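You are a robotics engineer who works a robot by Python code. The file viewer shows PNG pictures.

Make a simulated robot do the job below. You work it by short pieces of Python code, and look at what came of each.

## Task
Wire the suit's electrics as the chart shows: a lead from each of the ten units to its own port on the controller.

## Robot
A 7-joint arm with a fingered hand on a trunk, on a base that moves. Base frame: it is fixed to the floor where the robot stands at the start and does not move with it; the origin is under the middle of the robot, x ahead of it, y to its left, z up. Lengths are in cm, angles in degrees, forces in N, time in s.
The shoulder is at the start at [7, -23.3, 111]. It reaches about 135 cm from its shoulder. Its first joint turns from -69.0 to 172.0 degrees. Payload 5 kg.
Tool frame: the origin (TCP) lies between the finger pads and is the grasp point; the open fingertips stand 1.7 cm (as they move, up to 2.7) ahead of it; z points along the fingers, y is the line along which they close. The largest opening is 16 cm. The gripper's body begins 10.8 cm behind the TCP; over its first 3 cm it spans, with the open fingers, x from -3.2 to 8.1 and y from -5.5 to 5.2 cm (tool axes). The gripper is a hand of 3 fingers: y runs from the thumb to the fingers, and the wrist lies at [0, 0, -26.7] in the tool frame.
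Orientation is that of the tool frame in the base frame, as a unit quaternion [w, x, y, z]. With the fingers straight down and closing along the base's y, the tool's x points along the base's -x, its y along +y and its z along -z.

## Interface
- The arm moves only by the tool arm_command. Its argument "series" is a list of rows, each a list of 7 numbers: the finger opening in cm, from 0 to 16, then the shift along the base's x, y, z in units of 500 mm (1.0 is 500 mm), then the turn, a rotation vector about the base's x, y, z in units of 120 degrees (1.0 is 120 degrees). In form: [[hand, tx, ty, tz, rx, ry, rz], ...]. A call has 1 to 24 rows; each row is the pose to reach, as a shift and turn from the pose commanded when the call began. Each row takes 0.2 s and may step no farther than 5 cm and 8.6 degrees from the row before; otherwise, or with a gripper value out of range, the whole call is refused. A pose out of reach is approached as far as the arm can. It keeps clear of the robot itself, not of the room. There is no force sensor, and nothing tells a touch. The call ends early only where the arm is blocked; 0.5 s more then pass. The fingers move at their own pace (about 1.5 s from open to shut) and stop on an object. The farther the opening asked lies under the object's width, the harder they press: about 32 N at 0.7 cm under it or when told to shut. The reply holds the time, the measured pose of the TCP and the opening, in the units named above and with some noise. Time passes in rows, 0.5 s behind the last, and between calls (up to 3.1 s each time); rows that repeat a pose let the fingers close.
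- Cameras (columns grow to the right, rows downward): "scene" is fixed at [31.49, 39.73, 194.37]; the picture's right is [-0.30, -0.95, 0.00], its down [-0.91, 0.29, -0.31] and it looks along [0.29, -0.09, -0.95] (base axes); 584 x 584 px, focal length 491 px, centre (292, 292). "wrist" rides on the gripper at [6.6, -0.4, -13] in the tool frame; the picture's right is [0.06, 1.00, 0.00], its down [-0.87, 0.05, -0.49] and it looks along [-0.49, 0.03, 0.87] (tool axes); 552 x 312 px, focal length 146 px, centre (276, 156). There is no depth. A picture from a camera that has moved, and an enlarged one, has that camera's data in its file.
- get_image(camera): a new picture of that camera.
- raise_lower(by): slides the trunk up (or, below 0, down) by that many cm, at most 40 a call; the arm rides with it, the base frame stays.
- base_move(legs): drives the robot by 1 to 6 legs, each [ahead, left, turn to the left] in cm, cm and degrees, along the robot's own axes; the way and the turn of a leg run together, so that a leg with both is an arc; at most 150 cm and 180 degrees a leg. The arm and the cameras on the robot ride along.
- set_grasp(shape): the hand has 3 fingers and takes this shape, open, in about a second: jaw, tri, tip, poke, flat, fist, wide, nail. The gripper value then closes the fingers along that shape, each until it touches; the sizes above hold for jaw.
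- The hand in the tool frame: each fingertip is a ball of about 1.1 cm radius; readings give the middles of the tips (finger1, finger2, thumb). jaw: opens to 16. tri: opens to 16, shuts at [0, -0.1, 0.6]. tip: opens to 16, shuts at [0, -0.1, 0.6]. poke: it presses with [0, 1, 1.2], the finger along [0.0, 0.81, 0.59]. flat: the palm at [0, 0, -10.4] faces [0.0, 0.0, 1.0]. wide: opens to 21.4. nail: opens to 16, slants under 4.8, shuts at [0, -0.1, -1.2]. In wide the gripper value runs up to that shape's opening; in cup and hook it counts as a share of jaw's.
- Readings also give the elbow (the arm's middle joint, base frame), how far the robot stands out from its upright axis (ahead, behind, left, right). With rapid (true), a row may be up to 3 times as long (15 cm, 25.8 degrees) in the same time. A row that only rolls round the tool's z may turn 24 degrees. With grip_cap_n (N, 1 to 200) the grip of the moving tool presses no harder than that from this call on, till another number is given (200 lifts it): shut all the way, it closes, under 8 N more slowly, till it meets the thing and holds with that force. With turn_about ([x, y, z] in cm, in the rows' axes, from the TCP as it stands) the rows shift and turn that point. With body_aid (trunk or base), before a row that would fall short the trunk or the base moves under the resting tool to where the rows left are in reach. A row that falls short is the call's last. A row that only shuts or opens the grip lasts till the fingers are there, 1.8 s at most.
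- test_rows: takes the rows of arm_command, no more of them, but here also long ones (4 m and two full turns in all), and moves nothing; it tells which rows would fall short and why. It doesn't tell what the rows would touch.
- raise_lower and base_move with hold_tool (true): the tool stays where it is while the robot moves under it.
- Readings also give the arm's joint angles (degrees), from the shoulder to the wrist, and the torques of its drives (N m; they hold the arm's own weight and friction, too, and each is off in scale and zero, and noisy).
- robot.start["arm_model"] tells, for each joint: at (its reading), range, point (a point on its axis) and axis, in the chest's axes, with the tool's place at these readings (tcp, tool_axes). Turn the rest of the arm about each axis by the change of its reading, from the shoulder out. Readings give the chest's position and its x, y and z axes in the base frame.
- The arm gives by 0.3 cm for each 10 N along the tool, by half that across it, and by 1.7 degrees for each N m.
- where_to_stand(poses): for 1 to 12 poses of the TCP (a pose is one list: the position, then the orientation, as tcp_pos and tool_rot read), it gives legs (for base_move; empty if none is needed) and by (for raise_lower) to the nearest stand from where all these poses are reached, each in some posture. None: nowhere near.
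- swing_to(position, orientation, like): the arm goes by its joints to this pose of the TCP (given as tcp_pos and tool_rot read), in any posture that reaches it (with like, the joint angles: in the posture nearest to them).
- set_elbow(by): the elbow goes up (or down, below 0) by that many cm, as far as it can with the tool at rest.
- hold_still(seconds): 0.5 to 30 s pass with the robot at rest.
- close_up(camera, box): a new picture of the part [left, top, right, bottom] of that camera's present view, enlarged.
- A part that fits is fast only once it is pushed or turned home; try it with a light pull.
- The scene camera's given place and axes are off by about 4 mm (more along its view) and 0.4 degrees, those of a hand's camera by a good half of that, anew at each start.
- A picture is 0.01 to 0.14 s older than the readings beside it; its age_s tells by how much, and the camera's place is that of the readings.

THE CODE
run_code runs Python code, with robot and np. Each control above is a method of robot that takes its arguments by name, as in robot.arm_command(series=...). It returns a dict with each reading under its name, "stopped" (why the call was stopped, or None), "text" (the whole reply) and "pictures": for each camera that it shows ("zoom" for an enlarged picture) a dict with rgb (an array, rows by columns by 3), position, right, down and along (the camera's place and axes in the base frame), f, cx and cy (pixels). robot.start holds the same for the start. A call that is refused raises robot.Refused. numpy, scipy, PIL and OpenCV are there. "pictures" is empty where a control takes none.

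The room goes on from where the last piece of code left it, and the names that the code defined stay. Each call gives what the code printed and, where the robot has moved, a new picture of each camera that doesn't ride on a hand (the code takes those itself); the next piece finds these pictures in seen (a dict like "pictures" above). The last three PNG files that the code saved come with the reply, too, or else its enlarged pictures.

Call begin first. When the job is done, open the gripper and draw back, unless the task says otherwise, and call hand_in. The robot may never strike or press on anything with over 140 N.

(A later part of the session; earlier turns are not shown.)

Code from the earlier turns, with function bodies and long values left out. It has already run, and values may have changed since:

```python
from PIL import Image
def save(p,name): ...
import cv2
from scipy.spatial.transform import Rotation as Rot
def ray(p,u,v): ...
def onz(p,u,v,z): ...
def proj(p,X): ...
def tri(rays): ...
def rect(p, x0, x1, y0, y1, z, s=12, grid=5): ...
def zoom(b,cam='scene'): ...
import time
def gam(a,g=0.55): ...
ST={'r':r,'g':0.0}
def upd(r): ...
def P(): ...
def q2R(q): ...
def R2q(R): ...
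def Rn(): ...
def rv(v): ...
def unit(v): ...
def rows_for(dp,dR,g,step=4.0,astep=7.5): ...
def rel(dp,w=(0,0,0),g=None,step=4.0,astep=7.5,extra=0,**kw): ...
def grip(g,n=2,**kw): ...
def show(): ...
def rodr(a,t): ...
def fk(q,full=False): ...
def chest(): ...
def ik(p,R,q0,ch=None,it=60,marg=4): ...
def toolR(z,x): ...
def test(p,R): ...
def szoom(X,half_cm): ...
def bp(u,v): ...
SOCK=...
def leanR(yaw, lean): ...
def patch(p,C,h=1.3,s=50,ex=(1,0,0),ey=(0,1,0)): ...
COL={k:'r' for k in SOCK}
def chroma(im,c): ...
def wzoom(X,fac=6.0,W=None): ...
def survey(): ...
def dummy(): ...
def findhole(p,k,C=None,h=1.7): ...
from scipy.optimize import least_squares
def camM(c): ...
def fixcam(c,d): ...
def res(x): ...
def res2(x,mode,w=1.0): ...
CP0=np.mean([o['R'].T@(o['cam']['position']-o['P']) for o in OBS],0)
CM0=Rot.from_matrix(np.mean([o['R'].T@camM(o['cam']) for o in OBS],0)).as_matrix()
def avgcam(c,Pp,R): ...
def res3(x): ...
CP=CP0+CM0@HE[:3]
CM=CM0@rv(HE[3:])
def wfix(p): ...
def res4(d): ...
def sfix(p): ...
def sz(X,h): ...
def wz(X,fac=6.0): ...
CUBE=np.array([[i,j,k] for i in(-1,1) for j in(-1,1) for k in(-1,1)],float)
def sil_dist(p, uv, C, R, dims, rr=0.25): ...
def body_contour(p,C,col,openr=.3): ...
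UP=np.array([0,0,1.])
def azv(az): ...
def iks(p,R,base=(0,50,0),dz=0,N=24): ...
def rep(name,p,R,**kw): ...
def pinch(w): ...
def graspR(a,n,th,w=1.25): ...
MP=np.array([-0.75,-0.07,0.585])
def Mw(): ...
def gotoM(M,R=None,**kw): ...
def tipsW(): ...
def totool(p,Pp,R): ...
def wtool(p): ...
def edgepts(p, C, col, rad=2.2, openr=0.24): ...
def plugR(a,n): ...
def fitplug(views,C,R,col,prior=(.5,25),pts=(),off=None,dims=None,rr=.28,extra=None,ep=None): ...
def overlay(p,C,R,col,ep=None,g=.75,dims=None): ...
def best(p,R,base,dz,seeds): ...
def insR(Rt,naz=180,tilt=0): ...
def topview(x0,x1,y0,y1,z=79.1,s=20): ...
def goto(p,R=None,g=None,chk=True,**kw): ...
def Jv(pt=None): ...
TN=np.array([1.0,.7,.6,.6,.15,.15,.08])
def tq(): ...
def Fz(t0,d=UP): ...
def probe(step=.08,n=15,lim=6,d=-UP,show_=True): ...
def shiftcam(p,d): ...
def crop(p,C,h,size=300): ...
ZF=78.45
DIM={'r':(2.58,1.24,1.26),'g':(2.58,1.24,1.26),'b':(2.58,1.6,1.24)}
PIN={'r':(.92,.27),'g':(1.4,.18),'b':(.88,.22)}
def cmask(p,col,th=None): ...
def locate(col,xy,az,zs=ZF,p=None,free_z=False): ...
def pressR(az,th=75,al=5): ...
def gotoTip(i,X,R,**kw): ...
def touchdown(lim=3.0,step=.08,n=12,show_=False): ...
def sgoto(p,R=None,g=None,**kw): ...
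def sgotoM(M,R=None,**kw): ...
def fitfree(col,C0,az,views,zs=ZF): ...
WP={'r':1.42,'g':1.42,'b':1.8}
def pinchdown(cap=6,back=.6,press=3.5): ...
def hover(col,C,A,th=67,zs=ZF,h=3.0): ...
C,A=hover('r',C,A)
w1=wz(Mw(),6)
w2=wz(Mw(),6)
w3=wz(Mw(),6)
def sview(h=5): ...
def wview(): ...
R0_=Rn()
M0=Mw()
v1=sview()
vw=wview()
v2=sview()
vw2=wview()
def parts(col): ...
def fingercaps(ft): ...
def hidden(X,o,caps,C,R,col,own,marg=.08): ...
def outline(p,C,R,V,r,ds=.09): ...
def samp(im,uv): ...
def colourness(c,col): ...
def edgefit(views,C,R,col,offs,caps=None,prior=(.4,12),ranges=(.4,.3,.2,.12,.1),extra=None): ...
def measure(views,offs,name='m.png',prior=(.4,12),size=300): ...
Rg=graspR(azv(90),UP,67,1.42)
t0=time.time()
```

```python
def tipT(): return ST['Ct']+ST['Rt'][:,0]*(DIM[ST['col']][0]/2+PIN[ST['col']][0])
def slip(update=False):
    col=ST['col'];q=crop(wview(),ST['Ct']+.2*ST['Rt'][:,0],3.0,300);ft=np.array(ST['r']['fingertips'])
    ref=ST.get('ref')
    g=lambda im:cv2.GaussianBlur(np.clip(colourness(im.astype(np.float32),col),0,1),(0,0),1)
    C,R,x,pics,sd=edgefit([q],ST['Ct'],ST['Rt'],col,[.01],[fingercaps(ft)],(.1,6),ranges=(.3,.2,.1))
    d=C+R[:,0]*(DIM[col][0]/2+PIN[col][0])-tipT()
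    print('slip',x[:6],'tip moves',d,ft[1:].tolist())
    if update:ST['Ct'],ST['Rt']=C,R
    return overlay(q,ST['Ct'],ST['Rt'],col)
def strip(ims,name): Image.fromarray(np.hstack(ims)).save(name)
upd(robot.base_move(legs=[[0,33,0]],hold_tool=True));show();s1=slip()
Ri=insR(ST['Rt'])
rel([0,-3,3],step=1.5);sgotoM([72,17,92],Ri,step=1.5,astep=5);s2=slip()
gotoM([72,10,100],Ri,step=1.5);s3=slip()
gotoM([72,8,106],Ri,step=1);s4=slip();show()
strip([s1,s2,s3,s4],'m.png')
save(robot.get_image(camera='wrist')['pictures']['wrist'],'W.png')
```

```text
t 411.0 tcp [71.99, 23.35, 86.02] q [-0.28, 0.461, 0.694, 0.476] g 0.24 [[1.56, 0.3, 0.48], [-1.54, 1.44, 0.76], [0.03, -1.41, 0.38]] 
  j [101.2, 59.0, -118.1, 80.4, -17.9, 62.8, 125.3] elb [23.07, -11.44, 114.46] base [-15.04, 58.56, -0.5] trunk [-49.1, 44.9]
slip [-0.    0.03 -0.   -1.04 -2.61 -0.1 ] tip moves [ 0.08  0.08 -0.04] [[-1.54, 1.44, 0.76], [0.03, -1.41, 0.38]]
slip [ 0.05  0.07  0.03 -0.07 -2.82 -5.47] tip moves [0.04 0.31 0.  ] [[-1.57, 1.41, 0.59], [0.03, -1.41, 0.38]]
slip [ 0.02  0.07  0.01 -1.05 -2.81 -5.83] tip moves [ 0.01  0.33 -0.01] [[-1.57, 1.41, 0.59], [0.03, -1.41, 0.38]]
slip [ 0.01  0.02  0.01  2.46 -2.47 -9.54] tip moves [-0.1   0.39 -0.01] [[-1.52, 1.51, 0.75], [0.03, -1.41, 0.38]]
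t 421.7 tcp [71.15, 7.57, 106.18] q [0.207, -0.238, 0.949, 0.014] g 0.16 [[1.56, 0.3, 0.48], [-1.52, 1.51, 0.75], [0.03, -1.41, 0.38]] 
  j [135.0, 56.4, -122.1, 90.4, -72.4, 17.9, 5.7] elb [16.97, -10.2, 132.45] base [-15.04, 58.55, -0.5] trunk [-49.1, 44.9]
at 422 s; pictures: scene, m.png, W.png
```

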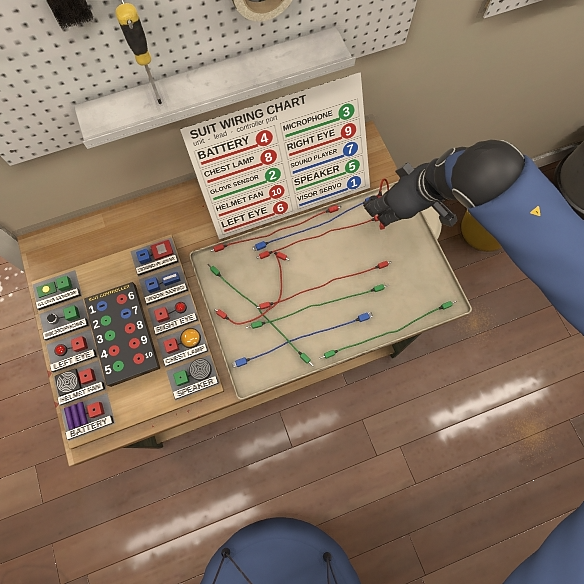

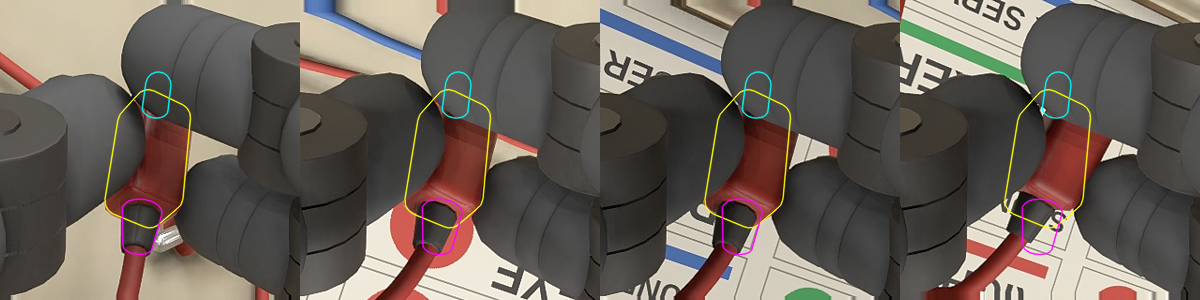

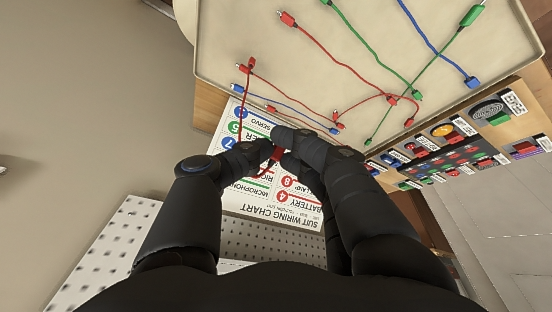

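```python
gotoM([72,14,96],Ri,step=1.5);gotoM([72,17,88],Ri,step=1.5);s1=slip()
grip(0,4,grip_cap_n=11);s2=slip()
upd(robot.hold_still(seconds=3));s3=slip()
strip([s1,s2,s3],'m.png');show()
c=sz([75,10,84],20);save(c,'c.png')
```

```text
slip [-0.01  0.04 -0.01  2.45 -3.53 -9.55] tip moves [-0.09  0.44 -0.05] [[-1.56, 1.54, 0.62], [0.03, -1.41, 0.38]]
slip [-0.01  0.05 -0.01  2.2  -2.76 -7.38] tip moves [-0.06  0.35 -0.03] [[-1.51, 1.51, 0.77], [-0.06, -1.19, 0.46]]
slip [-0.    0.04 -0.    1.74 -2.54 -7.57] tip moves [-0.07  0.35 -0.02] [[-1.51, 1.51, 0.77], [-0.06, -1.19, 0.46]]
t 433.2 tcp [71.18, 16.51, 88.17] q [0.21, -0.241, 0.947, 0.017] g 0.11 [[1.46, 0.25, 0.5], [-1.51, 1.51, 0.77], [-0.06, -1.19, 0.46]] 
  j [122.2, 56.6, -122.5, 101.7, -59.2, 5.3, 16.2] elb [20.86, -10.37, 126.14] base [-15.04, 58.55, -0.5] trunk [-49.1, 44.9]
at 433 s; pictures: scene, m.png, c.png
```

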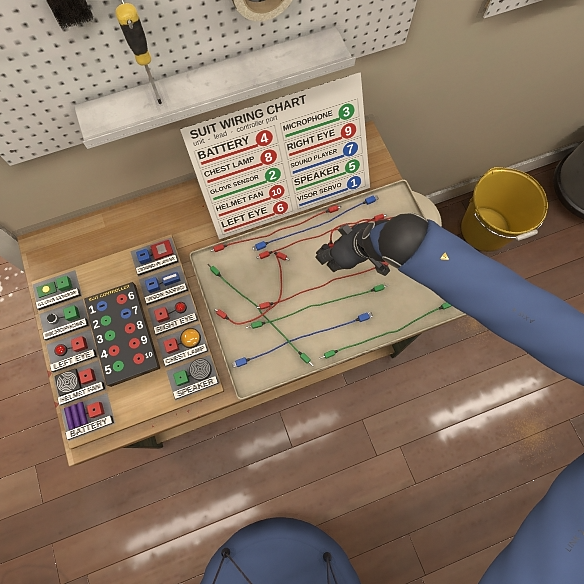

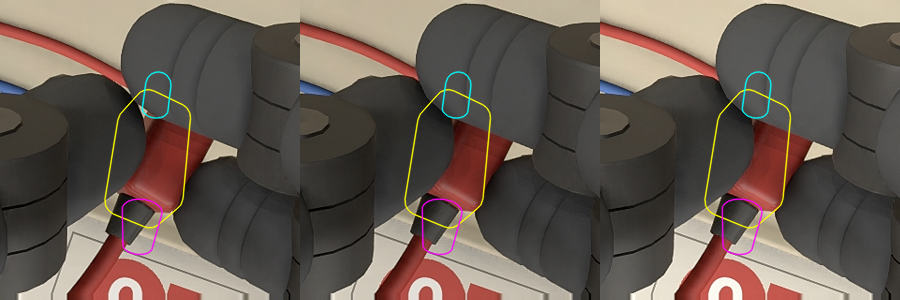

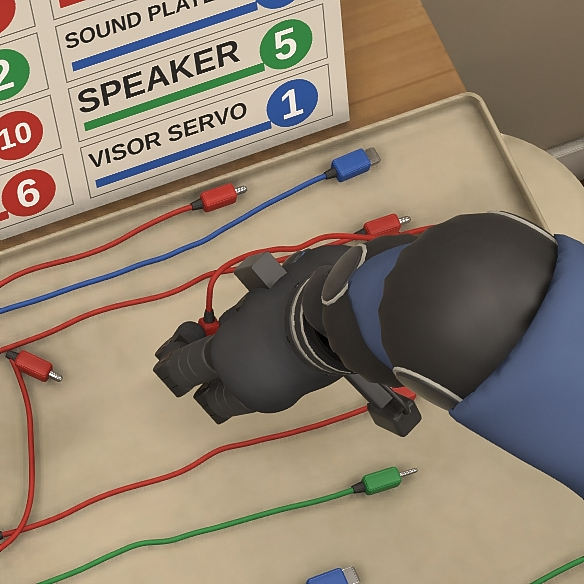

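```python
gotoM([72,21,86],R0_,step=1.5,astep=5);s1=slip();v1=sview();vw=wview()
gotoM([72,21,87],rv([0,-70,0])@R0_,astep=5);v2=sview();vw2=wview()
gotoM([72,22,83],R0_,astep=5)
Rk=ST['Rt'].copy();Ck=ST['Ct'].copy()
ST['Rt']=Rk@rv([0,0,-18]);ST['Ct']=Ck-.15*Rk[:,1]
pics=measure([v1,v2,vw,vw2],[.05,.05,.02,.02]);print(Rot.from_matrix(Rk.T@ST['Rt']).as_rotvec(degrees=True))
```

```text
slip [ 0.03  0.02  0.02  0.8  -1.   -7.67] tip moves [-0.08  0.31  0.03] [[-1.46, 1.5, 0.68], [-0.01, -1.25, 0.42]]
tip [-0.25  0.93  3.26] axis [0.23 0.31 0.92] change [  0.19   0.12  -0.17 -12.61   1.75   1.52] offs [-0.01  0.02  0.01  0.01  0.01  0.01 -0.01 -0.  ] sd [0.05 0.03 0.05 3.27 1.84 0.73] 
 in plug frame (a,b,n): G [-0.11  0.63  2.3 ] F [-0.22 -1.42 -0.17] T [-0.98  1.46  0.52]
[-12.22   3.71 -16.41]
at 446 s; pictures: scene, m.png
```

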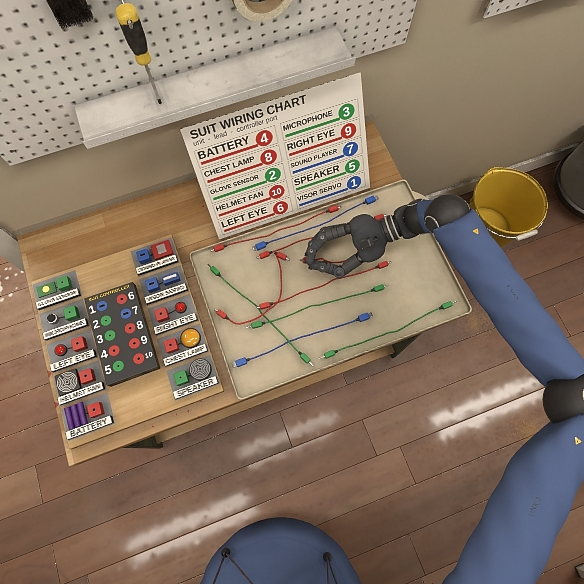

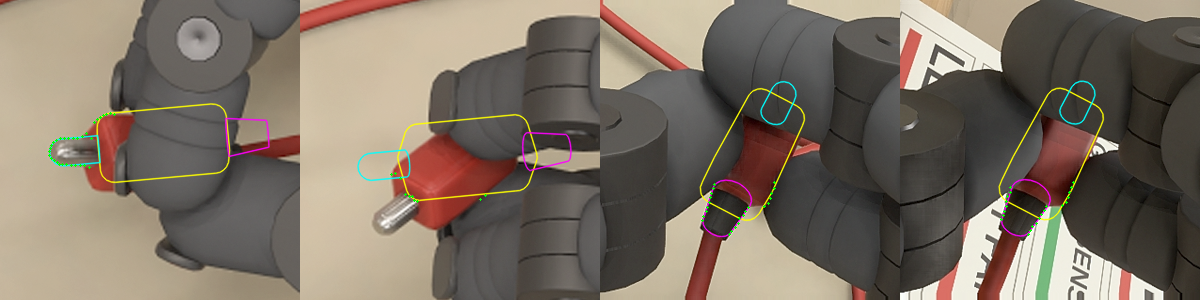

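```python
gotoM([72.5,22,80.2],R0_,step=.7);grip(2.5,3);rel([0,0,3.5],g=7)
w=wz([72.5,22.5,79.1],4);C,A=locate('r',(72.5,22.6),90,p=w);l0=ST['loc']
im,p=topview(60,88,-12,32,s=10);Image.fromarray(im).save('t.png')
Image.fromarray(np.hstack([l0,w['rgb'][:300]])).save('w.png')
```

```text
plug r [72.87 22.68 79.08] az 113.4 err 0.030
at 450 s; pictures: scene, t.png, w.png
```

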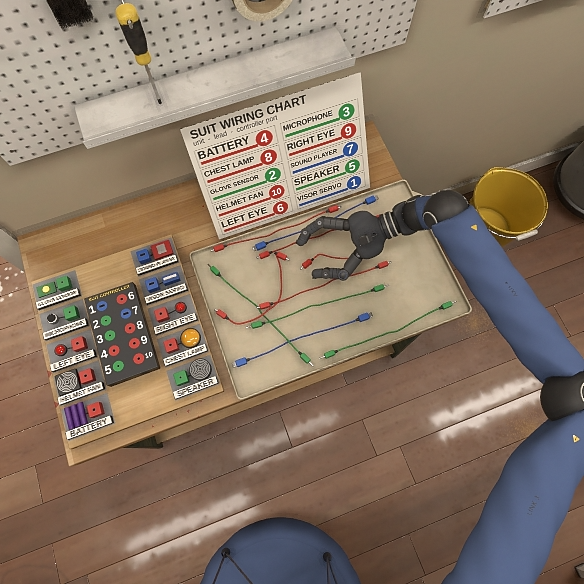

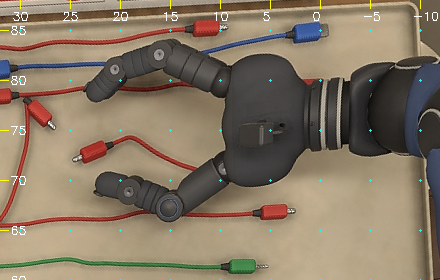

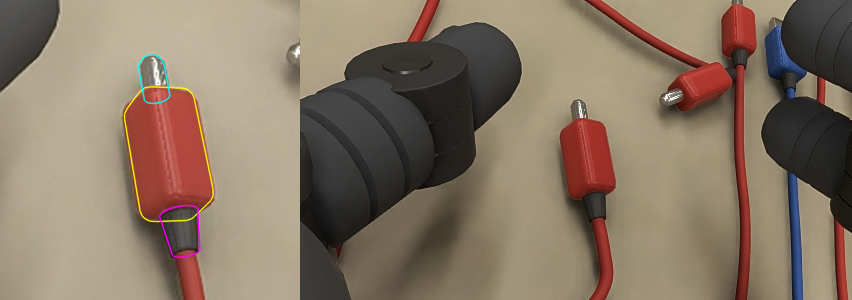

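```python
def capsW():
    Pp,R=P(),Rn();return [(Pp+R@A_,Pp+R@B_,r) for A_,B_,r in fingercaps(ST['r']['fingertips'])] if ST['r']['grip_width']<3 else []
def locate2(col,C,A,zs=ZF,p=None,rolls=(0,25,-25),rough=True,quiet=False):
    if p is None:p=sz([C[0],C[1],zs+.6],11)
    if rough:
        import io,contextlib
        with contextlib.redirect_stdout(io.StringIO()): C,A=locate(col,C,A,zs,p=p)
    q=crop(p,C,3,300);d=np.array(DIM[col])/2;best=None
    def ex(Cc,R): return np.array([(Cc[2]-np.abs(R[2])@d-zs)/.02,R[2,0]/.02])
    for ro in rolls:
        R=rv([0,0,A])@rv([ro,0,0]);C0=np.array(C,float);h=np.abs(R[2])@d+zs;o,dr=ray(q,*proj(q,C0));C0=o+dr*(h-o[2])/dr[2]
        Cc,Rr,x,pics,sd=edgefit([q],C0,R,col,[.005],[capsW()],(.5,20),ranges=(.3,.2,.1),extra=ex)
        ct=body_contour(q,Cc,col);e=sil_dist(q,ct,Cc,Rr,DIM[col],.24);sc=np.mean(np.minimum(np.abs(e),.08))+.00004*abs(ro)
        if best is None or sc<best[0]:best=(sc,Cc,Rr,pics[0])
    sc,Cc,Rr,ST['loc']=best;e=Rot.from_matrix(Rr).as_euler('ZYX',degrees=True)
    if not quiet:print('plug',col,Cc,'az %.1f roll %.0f err %.3f'%(e[0],e[2],sc))
    ST['roll']=e[2];return Cc,e[0]
def hover(col,C,A,th=67,zs=ZF,h=3.0,haz=None):
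    a=azv(A if haz is None else haz);R=graspR(a,UP,th,WP[col]);M=np.array([C[0],C[1],zs+1.1])-.6*a
    if np.linalg.norm(Mw()-M)>9 or np.degrees(Rot.from_matrix(R@Rn().T).magnitude())>35:
        if Mw()[2]<zs+9: rel([0,0,zs+11-Mw()[2]])
        sgotoM(M+[0,0,10],R,g=6)
    sgotoM(M+[0,0,h+1.5],R,g=6);gotoM(M+[0,0,h+.5],R)
    w=wz(C,5);C2,A2=locate2(col,C,A,zs,p=w)
    ST['pick']=dict(col=col,C=C2,A=A2,th=th,zs=zs,haz=haz,roll=ST['roll']);return C2,A2
def pinchdown(cap=6,back=.55,press=3.5):
    k=ST['pick'];col=k['col'];a=azv(k['A']);ah=a if k['haz'] is None else azv(k['haz']);R=graspR(ah,UP,k['th'],WP[col]);zs=k['zs']
    ro=np.radians(abs(k['roll']));wd=DIM[col][1]*np.cos(ro)+DIM[col][2]*np.sin(ro);dw=(wd-1.24)*1.08
    M=np.array([k['C'][0],k['C'][1],zs+1.1])-back*a
    gotoM(M+[0,0,1.9],R,g=2.2+dw,step=1.0);e=M+[0,0,1.9]-Mw();rel(e*.5+[0,0,-1.25],step=.5)
    w=wz(M,6);C2,A2=locate2(col,k['C'],k['A'],zs,p=w,rolls=(k['roll'],),rough=False,quiet=True);d=C2-k['C'];d[2]=0
    if np.linalg.norm(d)<.4: rel(d*.8,g=1.3+dw,extra=1)
    else: print('odd',d);grip(1.3+dw)
    o=probe(.09,12,press,show_=False)
    if dw>(WP[col]-1.42)*1.08+.15:
        grip(1.0+(WP[col]-1.42)*1.08,3,grip_cap_n=cap);rel([0,0,-.1])
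    ST['pre']=wz(M,6)
    grip(0,4,grip_cap_n=cap)
    print('corr',d[:2],'floor',o[-2:],'M',M,'now',Mw(),'tips z',tipsW()[1:,2],ST['r']['fingertips'])
    ST['Ct']=MP+Rn().T@(back*ah-.45*UP);ST['Rt']=Rn().T@plugR(ah,UP);ST['col']=col
C,A=hover('r',C,A,haz=105);l0=ST['loc']
pinchdown();s0=slip()
rel([0,0,1.5],step=.5);s1=slip()
grip(0,4,grip_cap_n=13);s2=slip()
grip(0,4,grip_cap_n=22);upd(robot.hold_still(seconds=5));s3=slip()
strip([l0,s0,s1,s2,s3],'m.png')
```

```text
plug r [72.9  22.63 79.23] az 112.6 roll 15 err 0.034
corr [ 0.03 -0.02] floor [(79.73, 2.3), (79.71, 4.8)] M [73.11 22.12 79.55] now [73.18 22.02 79.49] tips z [79.51 79.63] [[1.43, 1.27, 0.57], [-1.49, 1.46, 0.58], [0.0, -1.4, 0.39]]
slip [0.12 0.17 0.09 1.8  0.68 4.6 ] tip moves [ 0.18 -0.01  0.08] [[-1.49, 1.46, 0.58], [0.0, -1.4, 0.39]]
slip [0.1  0.14 0.1  1.2  1.8  4.42] tip moves [ 0.12 -0.05  0.11] [[-1.58, 1.52, 0.75], [0.0, -1.4, 0.39]]
slip [-0.05  0.09 -0.05  2.77 -3.53 -2.91] tip moves [ 0.01  0.26 -0.1 ] [[-1.58, 1.52, 0.75], [0.03, -1.11, 0.42]]
slip [-0.03  0.03 -0.02  1.32 -1.76 -0.48] tip moves [ 0.02  0.07 -0.05] [[-1.58, 1.52, 0.75], [-0.03, -1.11, 0.34]]
at 472 s; pictures: scene, m.png
```

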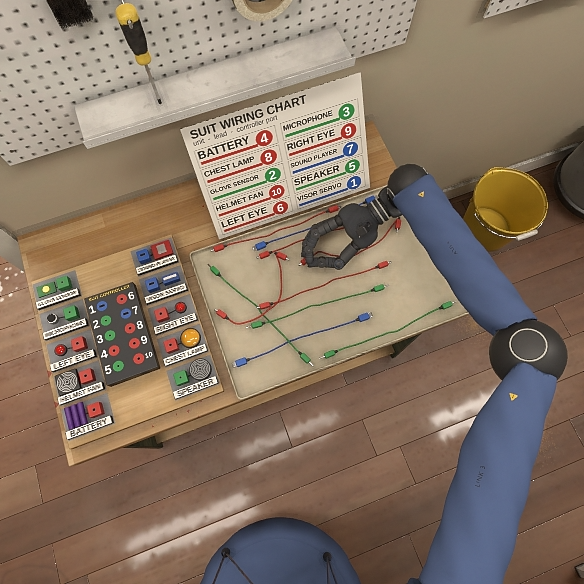

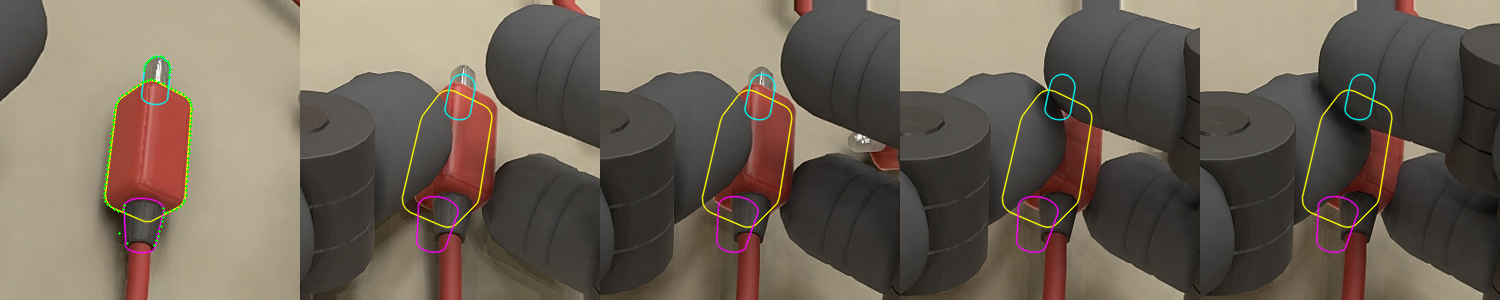

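```python
def measure(views,offs,name='m.png',prior=(.4,15),size=300,starts=((0,0,0),)):
    col=ST['col'];qs=[crop(p,ST['Ct']+.2*ST['Rt'][:,0],3.0,size) for p in views];ft=np.array(ST['r']['fingertips']);Mm=ft[1:].mean(0)
    def ex(C,R):
        l=(ft-C)@R;return np.array([(l[1,1]+l[2,1])/2/.15,(l[1,0]-l[2,0])/1.0,(l[1,2]-l[2,2])/1.0])
    best=None
    for st in starts:
        Rr=ST['Rt']@rv(st);C=Mm+Rr@(ST['Rt'].T@(ST['Ct']-Mm));C=C+Rr[:,1]*((Mm-C)@Rr[:,1])
        C,R,x,pics,sd=edgefit(qs,C,Rr,col,offs,[fingercaps(ft)]*len(qs),prior,extra=ex)
        sc=0
        for j,q in enumerate(qs):
            m=cmask(q,col);vv,uu=np.nonzero(m[::4,::4]);uv=np.stack([uu*4+.5,vv*4+.5],1)
            Cj=C+x[6+2*j]*q['right']+x[7+2*j]*q['down']
            if len(uv):
                d=sil_dist(q,uv,Cj,R,DIM[col],.24);sc+=np.sum(d<0)-np.sum((d>.06)&(d<.3))
        if best is None or sc>best[0]:best=(sc,C,R,x,pics,sd)
    sc,C,R,x,pics,sd=best;dR=Rot.from_matrix(ST['Rt'].T@R).as_rotvec(degrees=True);t0=tipT()
    ST['Ct'],ST['Rt']=C,R;loc=(ft-C)@R
    print('tip',tipT(),'moved',tipT()-t0,'axis',R[:,0],'turn',dR.round(0),'offs',x[6:],'sd',sd[:6],'\n in plug frame (a,b,n): G',loc[0],'F',loc[1],'T',loc[2])
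    if name:Image.fromarray(np.hstack(pics)).save(name)
    return pics
def present(M,Rb,starts=((0,0,0),(20,0,0),(-20,0,0),(0,-15,0),(0,15,0))):
    gotoM(M,Rb,step=2,astep=5);v1=sview();vw=wview()
    ax=unit([Rb[0,2],Rb[1,2],0])
    gotoM(np.array(M)+[0,0,1],rv(-70*ax)@Rb,astep=5);v2=sview();vw2=wview()
    ST['views']=[v1,v2,vw2]
    return measure([v1,v2,vw2],[.05,.05,.015],starts=starts,name=None)
R0_=graspR(azv(95),UP,67,1.42)
pics=present([72.5,22,85.5],R0_);strip(pics,'m.png')
Ri=insR(ST['Rt']);gotoM([72,20,88],Ri,step=1.5,astep=5);s1=slip()
gotoM([72,17,94],Ri,step=1.5);s2=slip();upd(robot.hold_still(seconds=8));s3=slip()
gotoM([72,19,87],Ri,step=1.5);s4=slip();strip([s1,s2,s3,s4],'s.png')
```

```text
tip [0.05 0.23 3.61] moved [0.13 0.16 0.25] axis [0.37 0.06 0.93] turn [10.  2.  3.] offs [ 0.02  0.01 -0.04  0.03  0.    0.  ] sd [0.04 0.02 0.04 3.13 0.6  0.46] 
 in plug frame (a,b,n): G [-0.41  1.41  2.2 ] F [-1.03 -1.27  0.57] T [-0.87  1.6   0.28]
slip [-0.04  0.02 -0.03  0.15 -2.29  0.22] tip moves [ 0.04  0.06 -0.06] [[-1.43, 1.4, 0.56], [-0.03, -1.11, 0.34]]
slip [-0.01  0.04 -0.01  0.84 -2.42 -0.46] tip moves [ 0.05  0.11 -0.04] [[-1.43, 1.4, 0.56], [-0.03, -1.11, 0.34]]
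slip [-0.02  0.01 -0.02  1.01 -4.01 -1.92] tip moves [ 0.06  0.16 -0.07] [[-1.53, 1.42, 0.54], [-0.09, -1.09, 0.49]]
slip [-0.04 -0.01 -0.04  0.19 -3.44 -1.45] tip moves [ 0.03  0.11 -0.08] [[-1.53, 1.42, 0.54], [-0.09, -1.09, 0.49]]
at 491 s; pictures: scene, m.png, s.png
```

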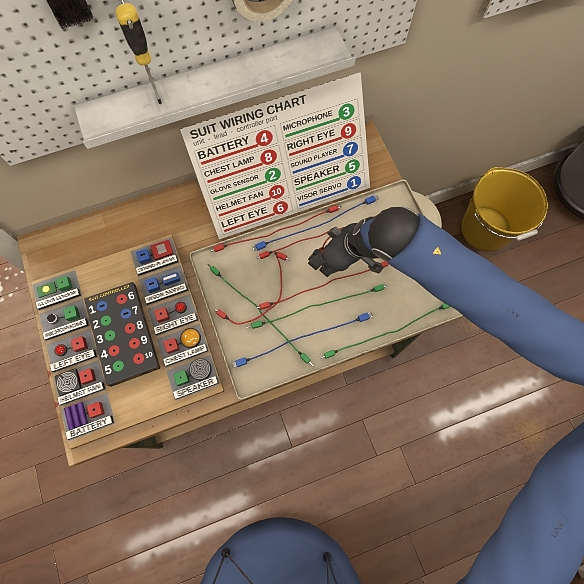

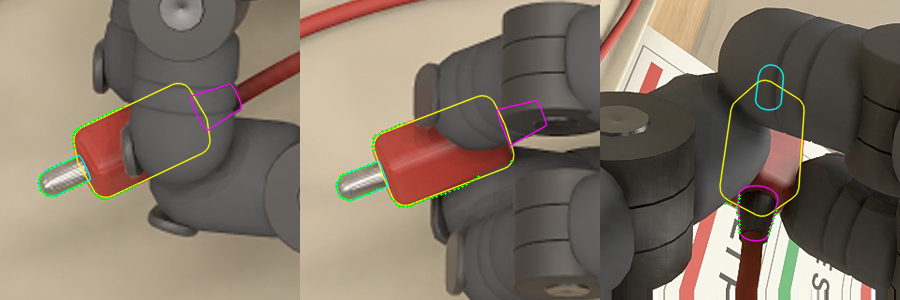

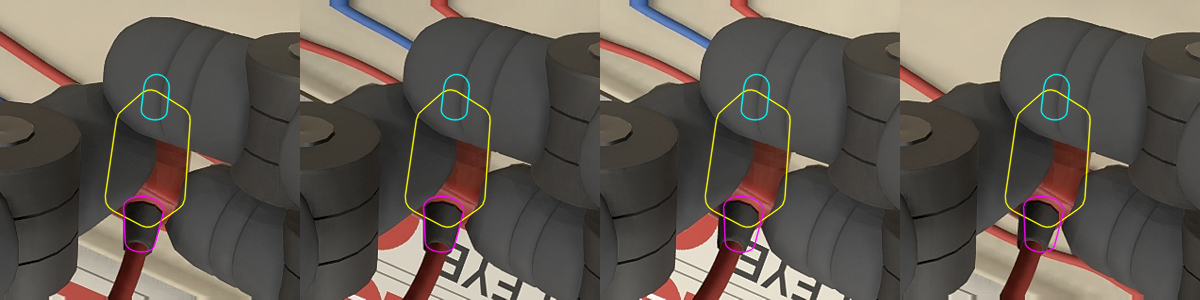

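```python
def tipW(): return P()+Rn()@tipT()
def gotoTipT(X,R=None,**kw):
    if R is None:R=Rn()
    return goto(np.array(X)-R@tipT(),R,**kw)
R0_=graspR(azv(90),UP,67,1.42)
gotoM([72,24,86],R0_,step=2,astep=6);gotoM([71,45,86.5],R0_,step=2);gotoM([70.5,57,88],R0_,step=2);
pics=present([70.5,47,87],R0_);strip(pics,'m.png')
K='reye';Ri=insR(ST['Rt'])
gotoTipT([70,52,87],Ri,step=2,astep=6);gotoTipT(SOCK[K]+[0,0,2.5],Ri,step=2);gotoTipT(SOCK[K]+[0,0,1.0],Ri,step=1);s1=slip()
w=wz(SOCK[K],4);im=overlay(w,P()+Rn()@ST['Ct'],Rn()@ST['Rt'],'r');u=proj(w,SOCK[K]);cv2.circle(im,(int(u[0]),int(u[1])),3,(0,255,0),1)
strip([s1,im[:300]],'s.png');print(tipW(),SOCK[K]);show()
```

```text
tip [0.03 0.52 3.52] moved [-0.02  0.29 -0.08] axis [0.36 0.13 0.92] turn [-10.  -2.  -4.] offs [-0.    0.05 -0.02  0.04  0.    0.01] sd [0.04 0.02 0.04 4.97 0.73 0.41] 
 in plug frame (a,b,n): G [-0.37  1.08  2.34] F [-0.77 -1.46  0.22] T [-0.76  1.5   0.46]
slip [ 0.02  0.01  0.01  0.83 -0.24  1.81] tip moves [ 0.05 -0.05  0.  ] [[-1.5, 1.54, 0.69], [-0.05, -1.04, 0.49]]
[70.3  59.82 83.24] [70.17 59.88 82.12]
t 511.4 tcp [69.2, 59.21, 86.57] q [0.193, -0.218, 0.956, -0.022] g 0.21 [[1.48, 0.15, 0.15], [-1.5, 1.54, 0.69], [-0.05, -1.04, 0.49]] 
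  j [113.4, 20.3, -107.6, 102.5, -70.5, -2.6, 55.9] elb [41.53, 18.5, 128.62] base [-15.04, 58.55, -0.5] trunk [-47.2, 46.8]
at 512 s; pictures: scene, m.png, s.png
```

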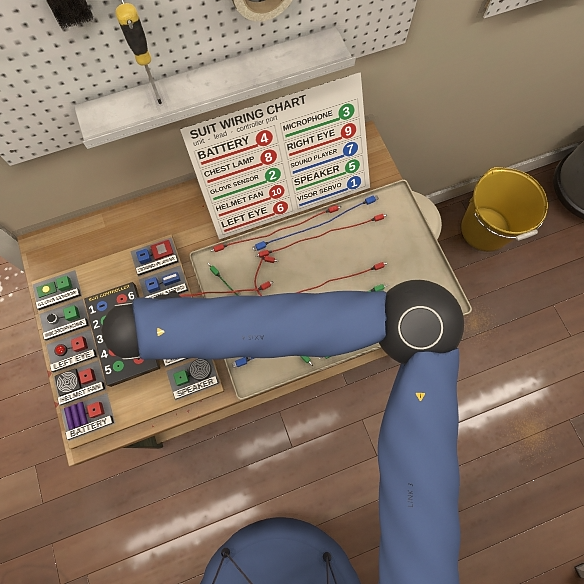

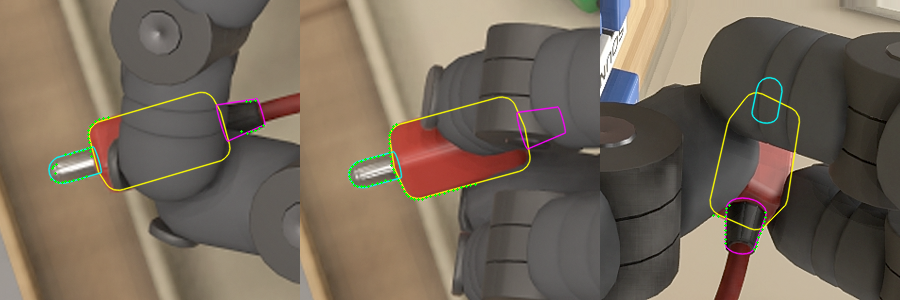

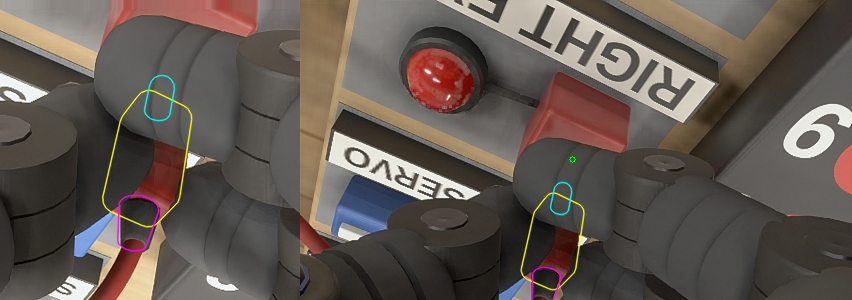

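```python
USED=set()
def finepose(K,nmax=3,quiet=False):
    W=robot.get_image(camera='wrist')['pictures']['wrist'];Wf=wfix(W);tiles=[];obs=[]
    caps=capsW()+[(P()+Rn()@np.array(a_),P()+Rn()@np.array(b_),1.6) for a_,b_ in[((0,-5.3,-5),(0,-3.5,-11)),((1.5,5,-4.8),(1.5,3.5,-11))]]
    for k in sorted(SOCK,key=lambda k:np.linalg.norm(SOCK[k]-SOCK[K])):
        if k in USED or np.linalg.norm(SOCK[k]-SOCK[K])>21:continue
        uv=proj(Wf,SOCK[k]);X=SOCK[k]
        if not(40<uv[0]<512 and 10<uv[1]<250) or (X-Wf['position'])@Wf['along']<5:continue
        Y=X+(Wf['position']-X)*np.linspace(0,.9,60)[:,None];occ=False
        for A_,B_,r in caps:
            E=B_-A_;t=np.clip(((Y-A_)@E)/(E@E),0,1);occ|=(np.linalg.norm(Y-A_-t[:,None]*E,axis=1)<r+.45).any()
        if occ:continue
        p=None
        for t in tiles:
            w=proj(t,X)
            if 40<w[0]<512 and 30<w[1]<282:p=t
        if p is None:
            if len(tiles)>=nmax:continue
            p=wfix(wzoom(X,3.5,W));tiles.append(p)
        f=findhole(p,k)
        if f is not None and np.linalg.norm(f[0]-X)<.45:obs.append((k,p,proj(p,f[0])))
    P0,R0_=P(),Rn();Pa=Wf['position']-camM(Wf)@CM.T@CP;Ra=camM(Wf)@CM.T
    def f(x):
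        out=[x[:3]/.06,x[3:]/.1];Rr=rv(x[3:])
        for k,p,uv in obs:
            X=Rr.T@(SOCK[k]-Pa-x[:3])+Pa;d=(proj(p,X)-uv)*((X-p['position'])@p['along'])/p['f']/.012
            out.append(np.sign(d)*np.sqrt(2*np.log1p(d*d/2)))
        return np.concatenate(out)
    x=np.zeros(6)
    if obs:
        x[:2]=np.median([SOCK[k]-onz(p,*uv,SOCK[k][2]) for k,p,uv in obs],0)[:2]
        s=least_squares(f,x,x_scale=.05);x=s.x
        if not quiet:print(' fine',[o[0] for o in obs],x[:3],'cost %.1f'%s.cost)
    elif not quiet:print(' fine: none')
    return Pa+x[:3],rv(x[3:])@Ra
def align(K,h=.35,off=(0,0,0)):
    for i in range(2):
        Pa,Ra=finepose(K);e=SOCK[K]+[0,0,h]+np.array(off)-(Pa+Ra@tipT());print(' err',e)
        if np.linalg.norm(e[:2])<.04 and abs(e[2])<.15:break
        rel(e,step=.4)
def Fvec(t0):
    J=Jv(tipT())/TN[:,None];return -np.linalg.solve(J.T@J+np.eye(3)*.01,J.T@((tq()-t0)/TN))
def push(K,step=.1,n=20,lim=8,t0=None):
    log=[]
    if t0 is None: rel([0,0,-step]);t0=tq()
    ST['t0']=t0
    for i in range(n):
        rel([0,0,-step]);f=Fvec(t0);d=SOCK[K][2]-tipW()[2];log.append('%.2f:%.1f'%(d,f[2]))
        if f[2]>lim or d>PIN[ST['col']][0]+.35:break
    print('depth:force',' '.join(log),'| F',f.round(1));return d,f
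align(K);d,f=push(K,lim=5);s2=slip()
w=wz(SOCK[K],4);strip([s2,gam(w['rgb'][:300],.75)],'s.png');print(tipW())
```

```text
fine ['chest', '9', '10', '4', '5', 'sound'] [-0.07  0.08 -0.  ] cost 1.8
 err [-0.06  0.07 -0.73]
 fine ['chest', '9', '10', '4', '5'] [-0.01 -0.03  0.05] cost 1.1
 err [ 0.03 -0.08  0.05]
depth:force -0.13:-0.8 -0.08:-0.3 0.08:-0.0 -0.03:-0.9 -0.00:1.4 0.10:1.3 0.37:2.1 0.42:3.8 0.38:3.6 0.41:4.2 0.53:5.0 | F [ 0.1 -0.1  5. ]
slip [ 0.    0.02  0.    0.48 -0.18  2.68] tip moves [ 0.05 -0.07 -0.01] [[-1.5, 1.54, 0.69], [0.02, -0.83, 0.3]]
[70.22 59.93 81.59]
at 522 s; pictures: scene, s.png
```

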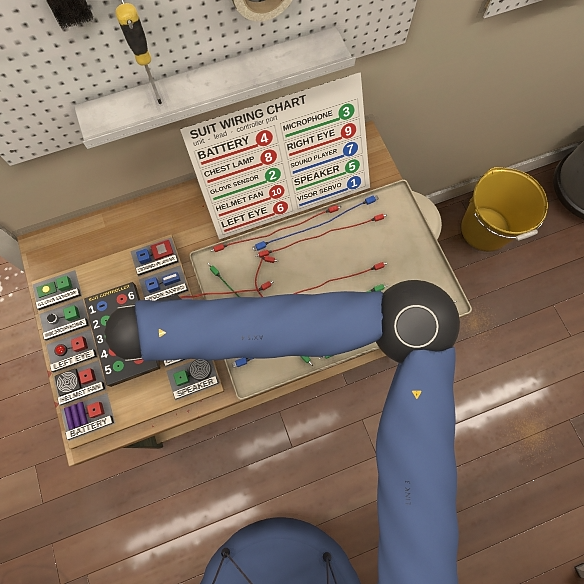

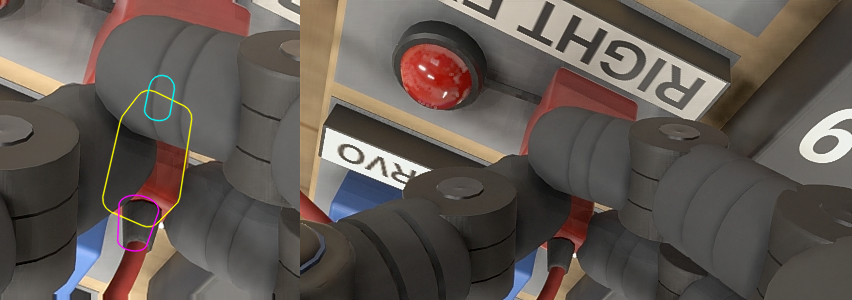

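```python
d,f=push(K,lim=11,t0=ST['t0'],n=7);s2=slip()
w=wz(SOCK[K],4);strip([s2,gam(w['rgb'][:300],.75)],'s.png');print(tipW(),ST['r']['fingertips'])
```

```text
depth:force 0.44:8.3 0.48:8.2 0.67:9.6 0.81:7.0 0.97:8.0 1.08:8.6 1.11:10.0 | F [-0.7 -0.8 10. ]
slip [-0.01  0.02 -0.01  0.48 -0.87  2.56] tip moves [ 0.06 -0.06 -0.03] [[-1.5, 1.54, 0.69], [0.02, -0.83, 0.3]]
[70.16 59.8  81.02] [[1.48, 0.15, 0.15], [-1.5, 1.54, 0.69], [0.02, -0.83, 0.3]]
at 526 s; pictures: scene, s.png
```

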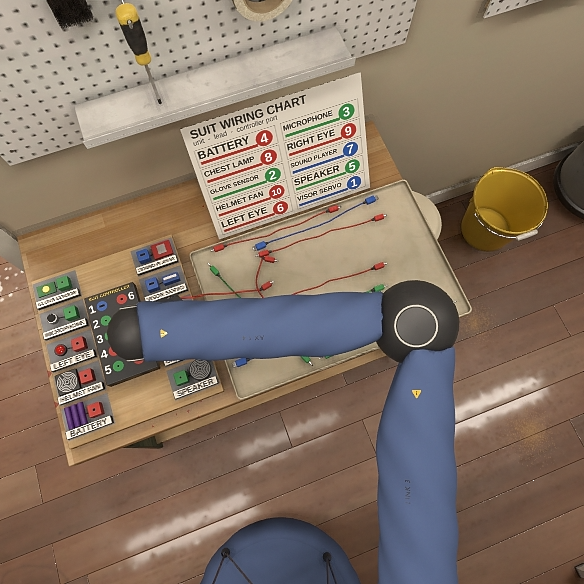

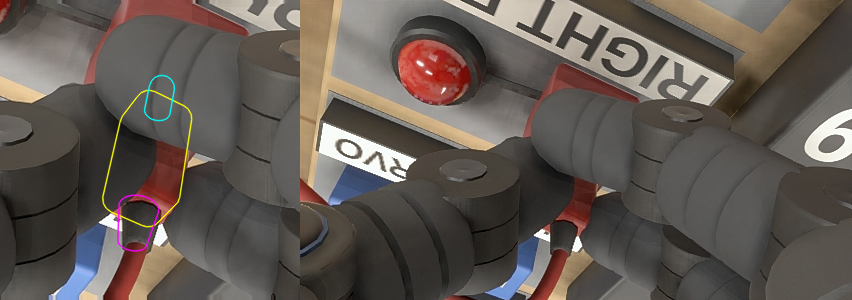

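```python
log=[]
for i in range(5):
    rel([0,0,-.1]);f=Fvec(ST['t0']);log.append('%.2f:%.1f'%(SOCK[K][2]-tipW()[2],f[2]))
    if f[2]>14:break
print(log,ST['r']['fingertips']);s2=slip()
rel([0,0,.3]);grip(1.8,3,grip_cap_n=22);w1=wz(SOCK[K],5)
rel(-Rn()[:,2]*2+[-1,0,0],step=1);rel([-3,0,1.5],g=5,step=1.5);w2=wz(SOCK[K]+[0,0,1],5)
strip([s2,gam(w1['rgb'][:300],.75),gam(w2['rgb'][:300],.75)],'s.png')
```

```text
['1.12:10.8', '1.08:13.8', '1.10:13.4', '1.11:15.1'] [[1.48, 0.15, 0.15], [-1.5, 1.54, 0.69], [0.02, -0.83, 0.3]]
slip [-0.03  0.02 -0.02  0.12 -1.78  2.27] tip moves [ 0.06 -0.03 -0.06] [[-1.5, 1.54, 0.69], [0.02, -0.83, 0.3]]
at 532 s; pictures: scene, s.png
```

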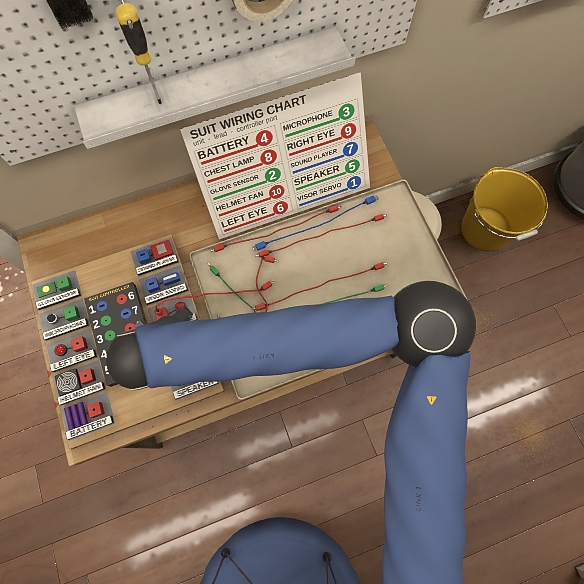

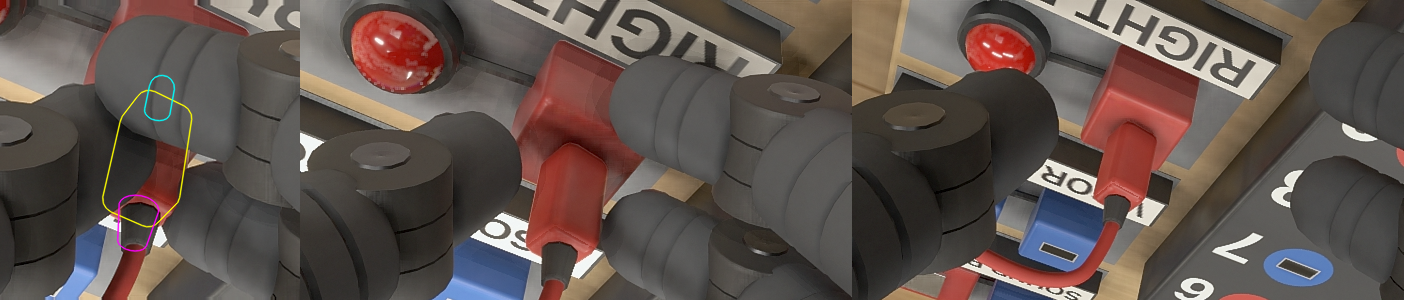

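```python
def seat(K,yaw0=0,fine=True):
    col=COL[K];h=DIM[col][0]/2;C0=SOCK[K]+[0,0,h]
    Pa,Ra=finepose(K,quiet=True) if fine else (P(),Rn())
    p=wzoom(C0,6);p=dict(p);p['position']=Pa+Ra@CP;p['right'],p['down'],p['along']=(Ra@CM).T
    q=crop(p,C0+[0,0,.3],3,300);best=None
    ex=lambda C,R:np.r_[(C-R[:,0]*-h-SOCK[K])[:2]/.015,R[:2,0]/.01]
    for yw in ([yaw0,yaw0+22,yaw0-22,yaw0+45] if col!='b' else [3.2]):
        C,R,x,pics,sd=edgefit([q],C0,plugR(-UP,azv(180+yw)),col,[.012],[capsW()],(.4,20),ranges=(.35,.25,.15,.1),extra=ex)
        m=cmask(q,col);vv,uu=np.nonzero(m[::3,::3]);d=sil_dist(q,np.stack([uu*3+.5,vv*3+.5],1),C,R,DIM[col],.24)
        n=(np.abs(pics[0].astype(int)-[0,255,0]).sum(2)==0).sum()
        if best is None or n>best[0]:best=(n,C,R,pics[0],sd)
    n,C,R,pic,sd=best;gap=C[2]-h-SOCK[K][2]
    print('seat',K,'gap %.2f +- %.2f'%(gap,sd[2]),'xy',(C-SOCK[K])[:2],'tilt',np.degrees(R[:2,0]).round(1));return pic
USED.add('reye')
p1=seat('reye')
goto(P()+[-2,0,1],graspR(-UP,azv(180),50,1.42),g=9);p2=seat('reye')
strip([p1,p2],'s.png')
rel([0,0,10]);sgoto([62,15,104],leanR(180,15),g=3)
im,p=topview(45,90,10,80,z=80,s=12);Image.fromarray(im).save('t.png')
```

```text
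seat reye gap -0.03 +- 0.03 xy [-0.01  0.02] tilt [ 0.1 -0.7]
seat reye gap 0.00 +- 0.02 xy [-0.01  0.02] tilt [ 0.3 -0.4]
at 536 s; pictures: scene, s.png, t.png
```

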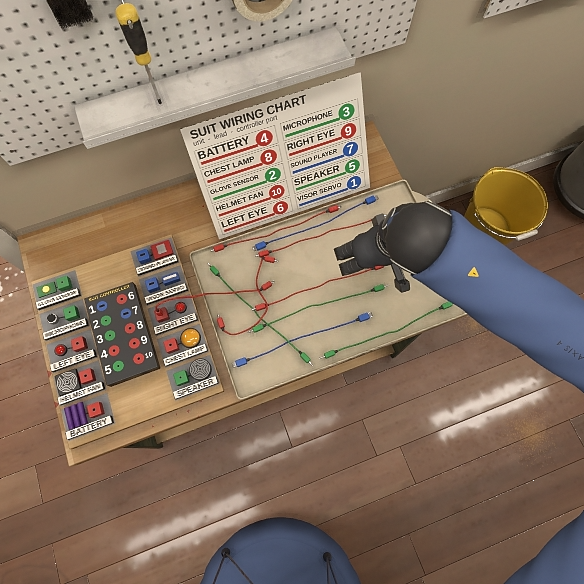

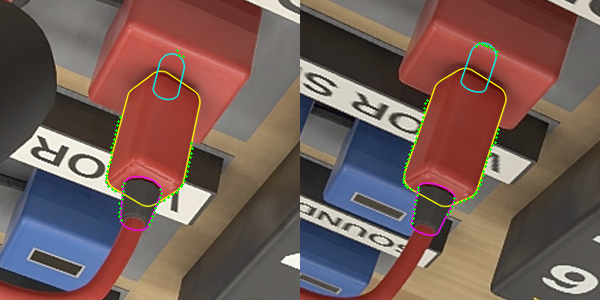

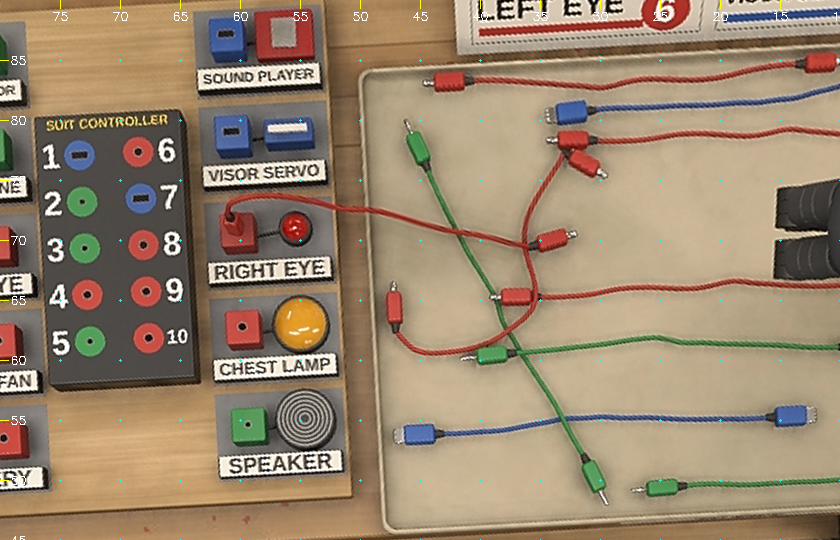

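```python
im,p=topview(56,86,24,52,z=78.8,s=28);Image.fromarray(im).save('t.png')
```

```text
at 536 s; pictures: t.png
```

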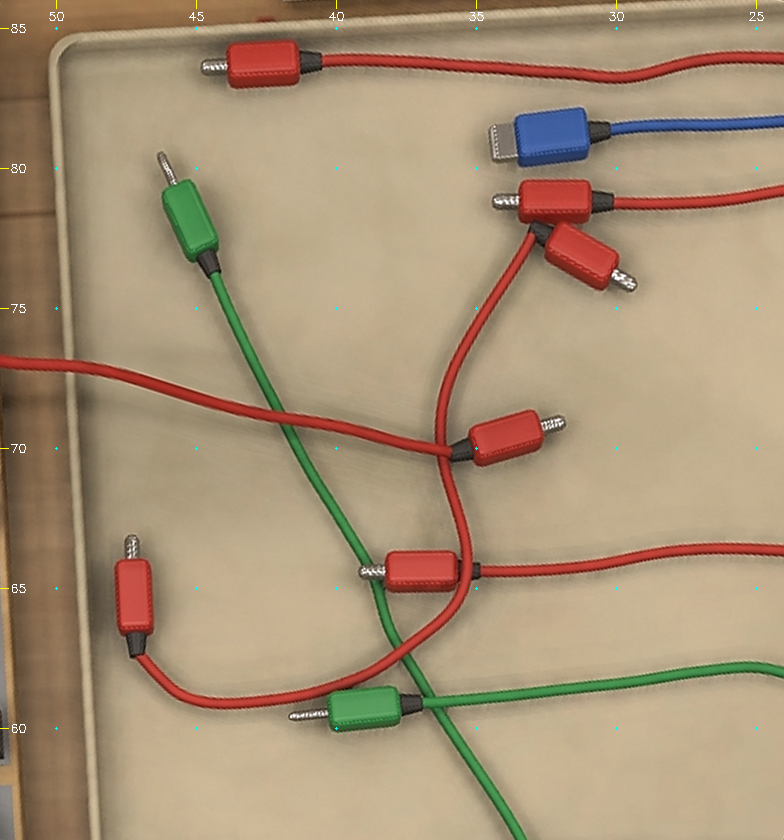

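```python
def shape(s):
    if ST['r']['shape']!=s: upd(robot.set_grasp(shape=s));ST['g']=16
def nailhover(col,C,A,zs=ZF,flip=False,h=6):
    shape('nail');yaw=A+(180 if flip else 0)
    sgoto([C[0],C[1],zs+h+6],leanR(yaw,0),g=4.5);goto([C[0],C[1],zs+h])
    w=wz([C[0],C[1],zs+.6],5);C,A=locate2(col,C,A,zs,p=w)
    ST['nail']=dict(col=col,C=C,A=A,zs=zs,flip=flip,roll=ST['roll']);return C,A
def nailpick(press=4,cap=6,shift=0.0,lift=2.4):
    k=ST['nail'];col=k['col'];C=k['C']+shift*azv(k['A']);zs=k['zs'];R=leanR(k['A']+(180 if k['flip'] else 0),0)
    ro=np.radians(abs(k['roll']));wd=DIM[col][1]*np.cos(ro)+DIM[col][2]*np.sin(ro)
    goto([C[0],C[1],zs+2.2],R,g=wd+.9,step=2);e=np.array([C[0],C[1],zs+2.2])-P();rel(e*.6+[0,0,-1.65],step=.6)
    o=probe(.1,14,press,show_=False);z0=tipsW()[:,2]-zs
    grip(0,4,grip_cap_n=cap);g0=ST['r']['grip_width']
    rel([0,0,lift],step=.8);print('nail',o[-2:],'tips over floor',z0,'width',g0,ST['r']['grip_width'])
    return gam(crop(wz(P()+[0,0,.6],6),P()+[0,0,.6],3.2,300)['rgb'],.75)
def yawto(p,yaw0,yaw1,step=2.0,astep=7):
    return rel(np.array(p)-P(),[0,0,yaw1-yaw0],step=step,astep=astep)
def setdown(zs,lim=2.5,g=2.6):
    rel([0,0,zs+.9-P()[2]],step=.8);o=probe(.1,16,lim,show_=False);print('down',o[-2:],'tips z',tipsW()[:,2])
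    rel([0,0,.1]);grip(g,3);rel([0,0,4],step=1.5)
C,A=nailhover('r',[70.3,33.9],-75);l0=ST['loc']
im=nailpick(press=7);strip([l0,im],'m.png');show()
```

```text
plug r [70.19 33.97 79.1 ] az -72.4 roll -1 err 0.029
nail [(77.92, 6.3), (77.93, 9.6)] tips over floor [1.28 1.05 1.38] width 0.56 0.41
t 553.1 tcp [70.38, 33.89, 80.39] q [-0.001, 0.807, -0.591, 0.0] g 0.41 [[1.48, 0.92, -1.14], [-1.53, 1.07, -1.07], [0.04, -2.11, -1.26]] 
  j [117.3, 30.7, -125.7, 90.6, -68.7, 22.6, -51.1] elb [36.78, 8.18, 129.08] base [-15.04, 58.55, -0.5] trunk [-47.2, 46.8]
at 553 s; pictures: scene, m.png
```

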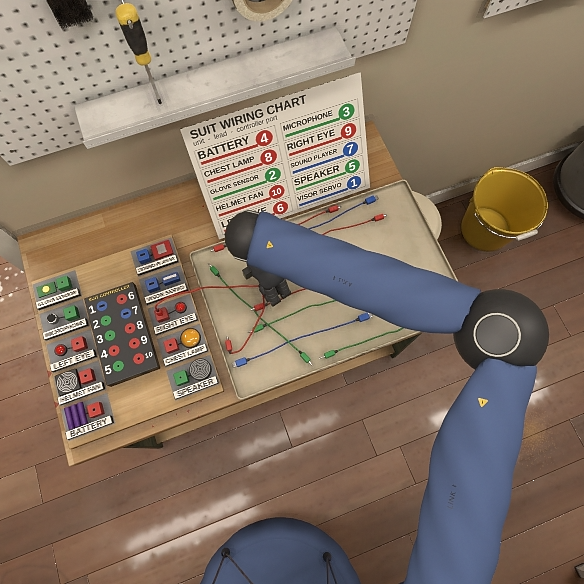

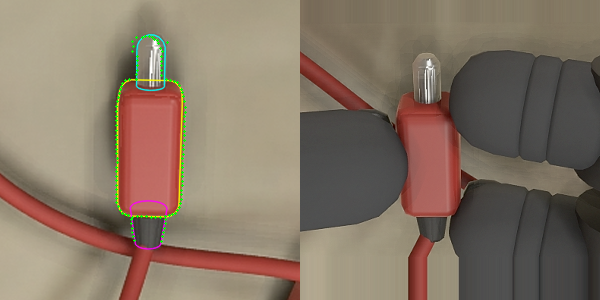

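```python
rel([0,4,6],step=1);print(ST['r']['fingertips'])
W=wz(P()+[0,0,-3],2);save(W,'w.png')
im,p=topview(50,86,20,52,z=78.8,s=18);Image.fromarray(im).save('t.png')
```

```text
[[1.48, 0.92, -1.14], [-1.53, 1.07, -1.07], [0.04, -2.11, -1.26]]
at 555 s; pictures: scene, w.png, t.png
```

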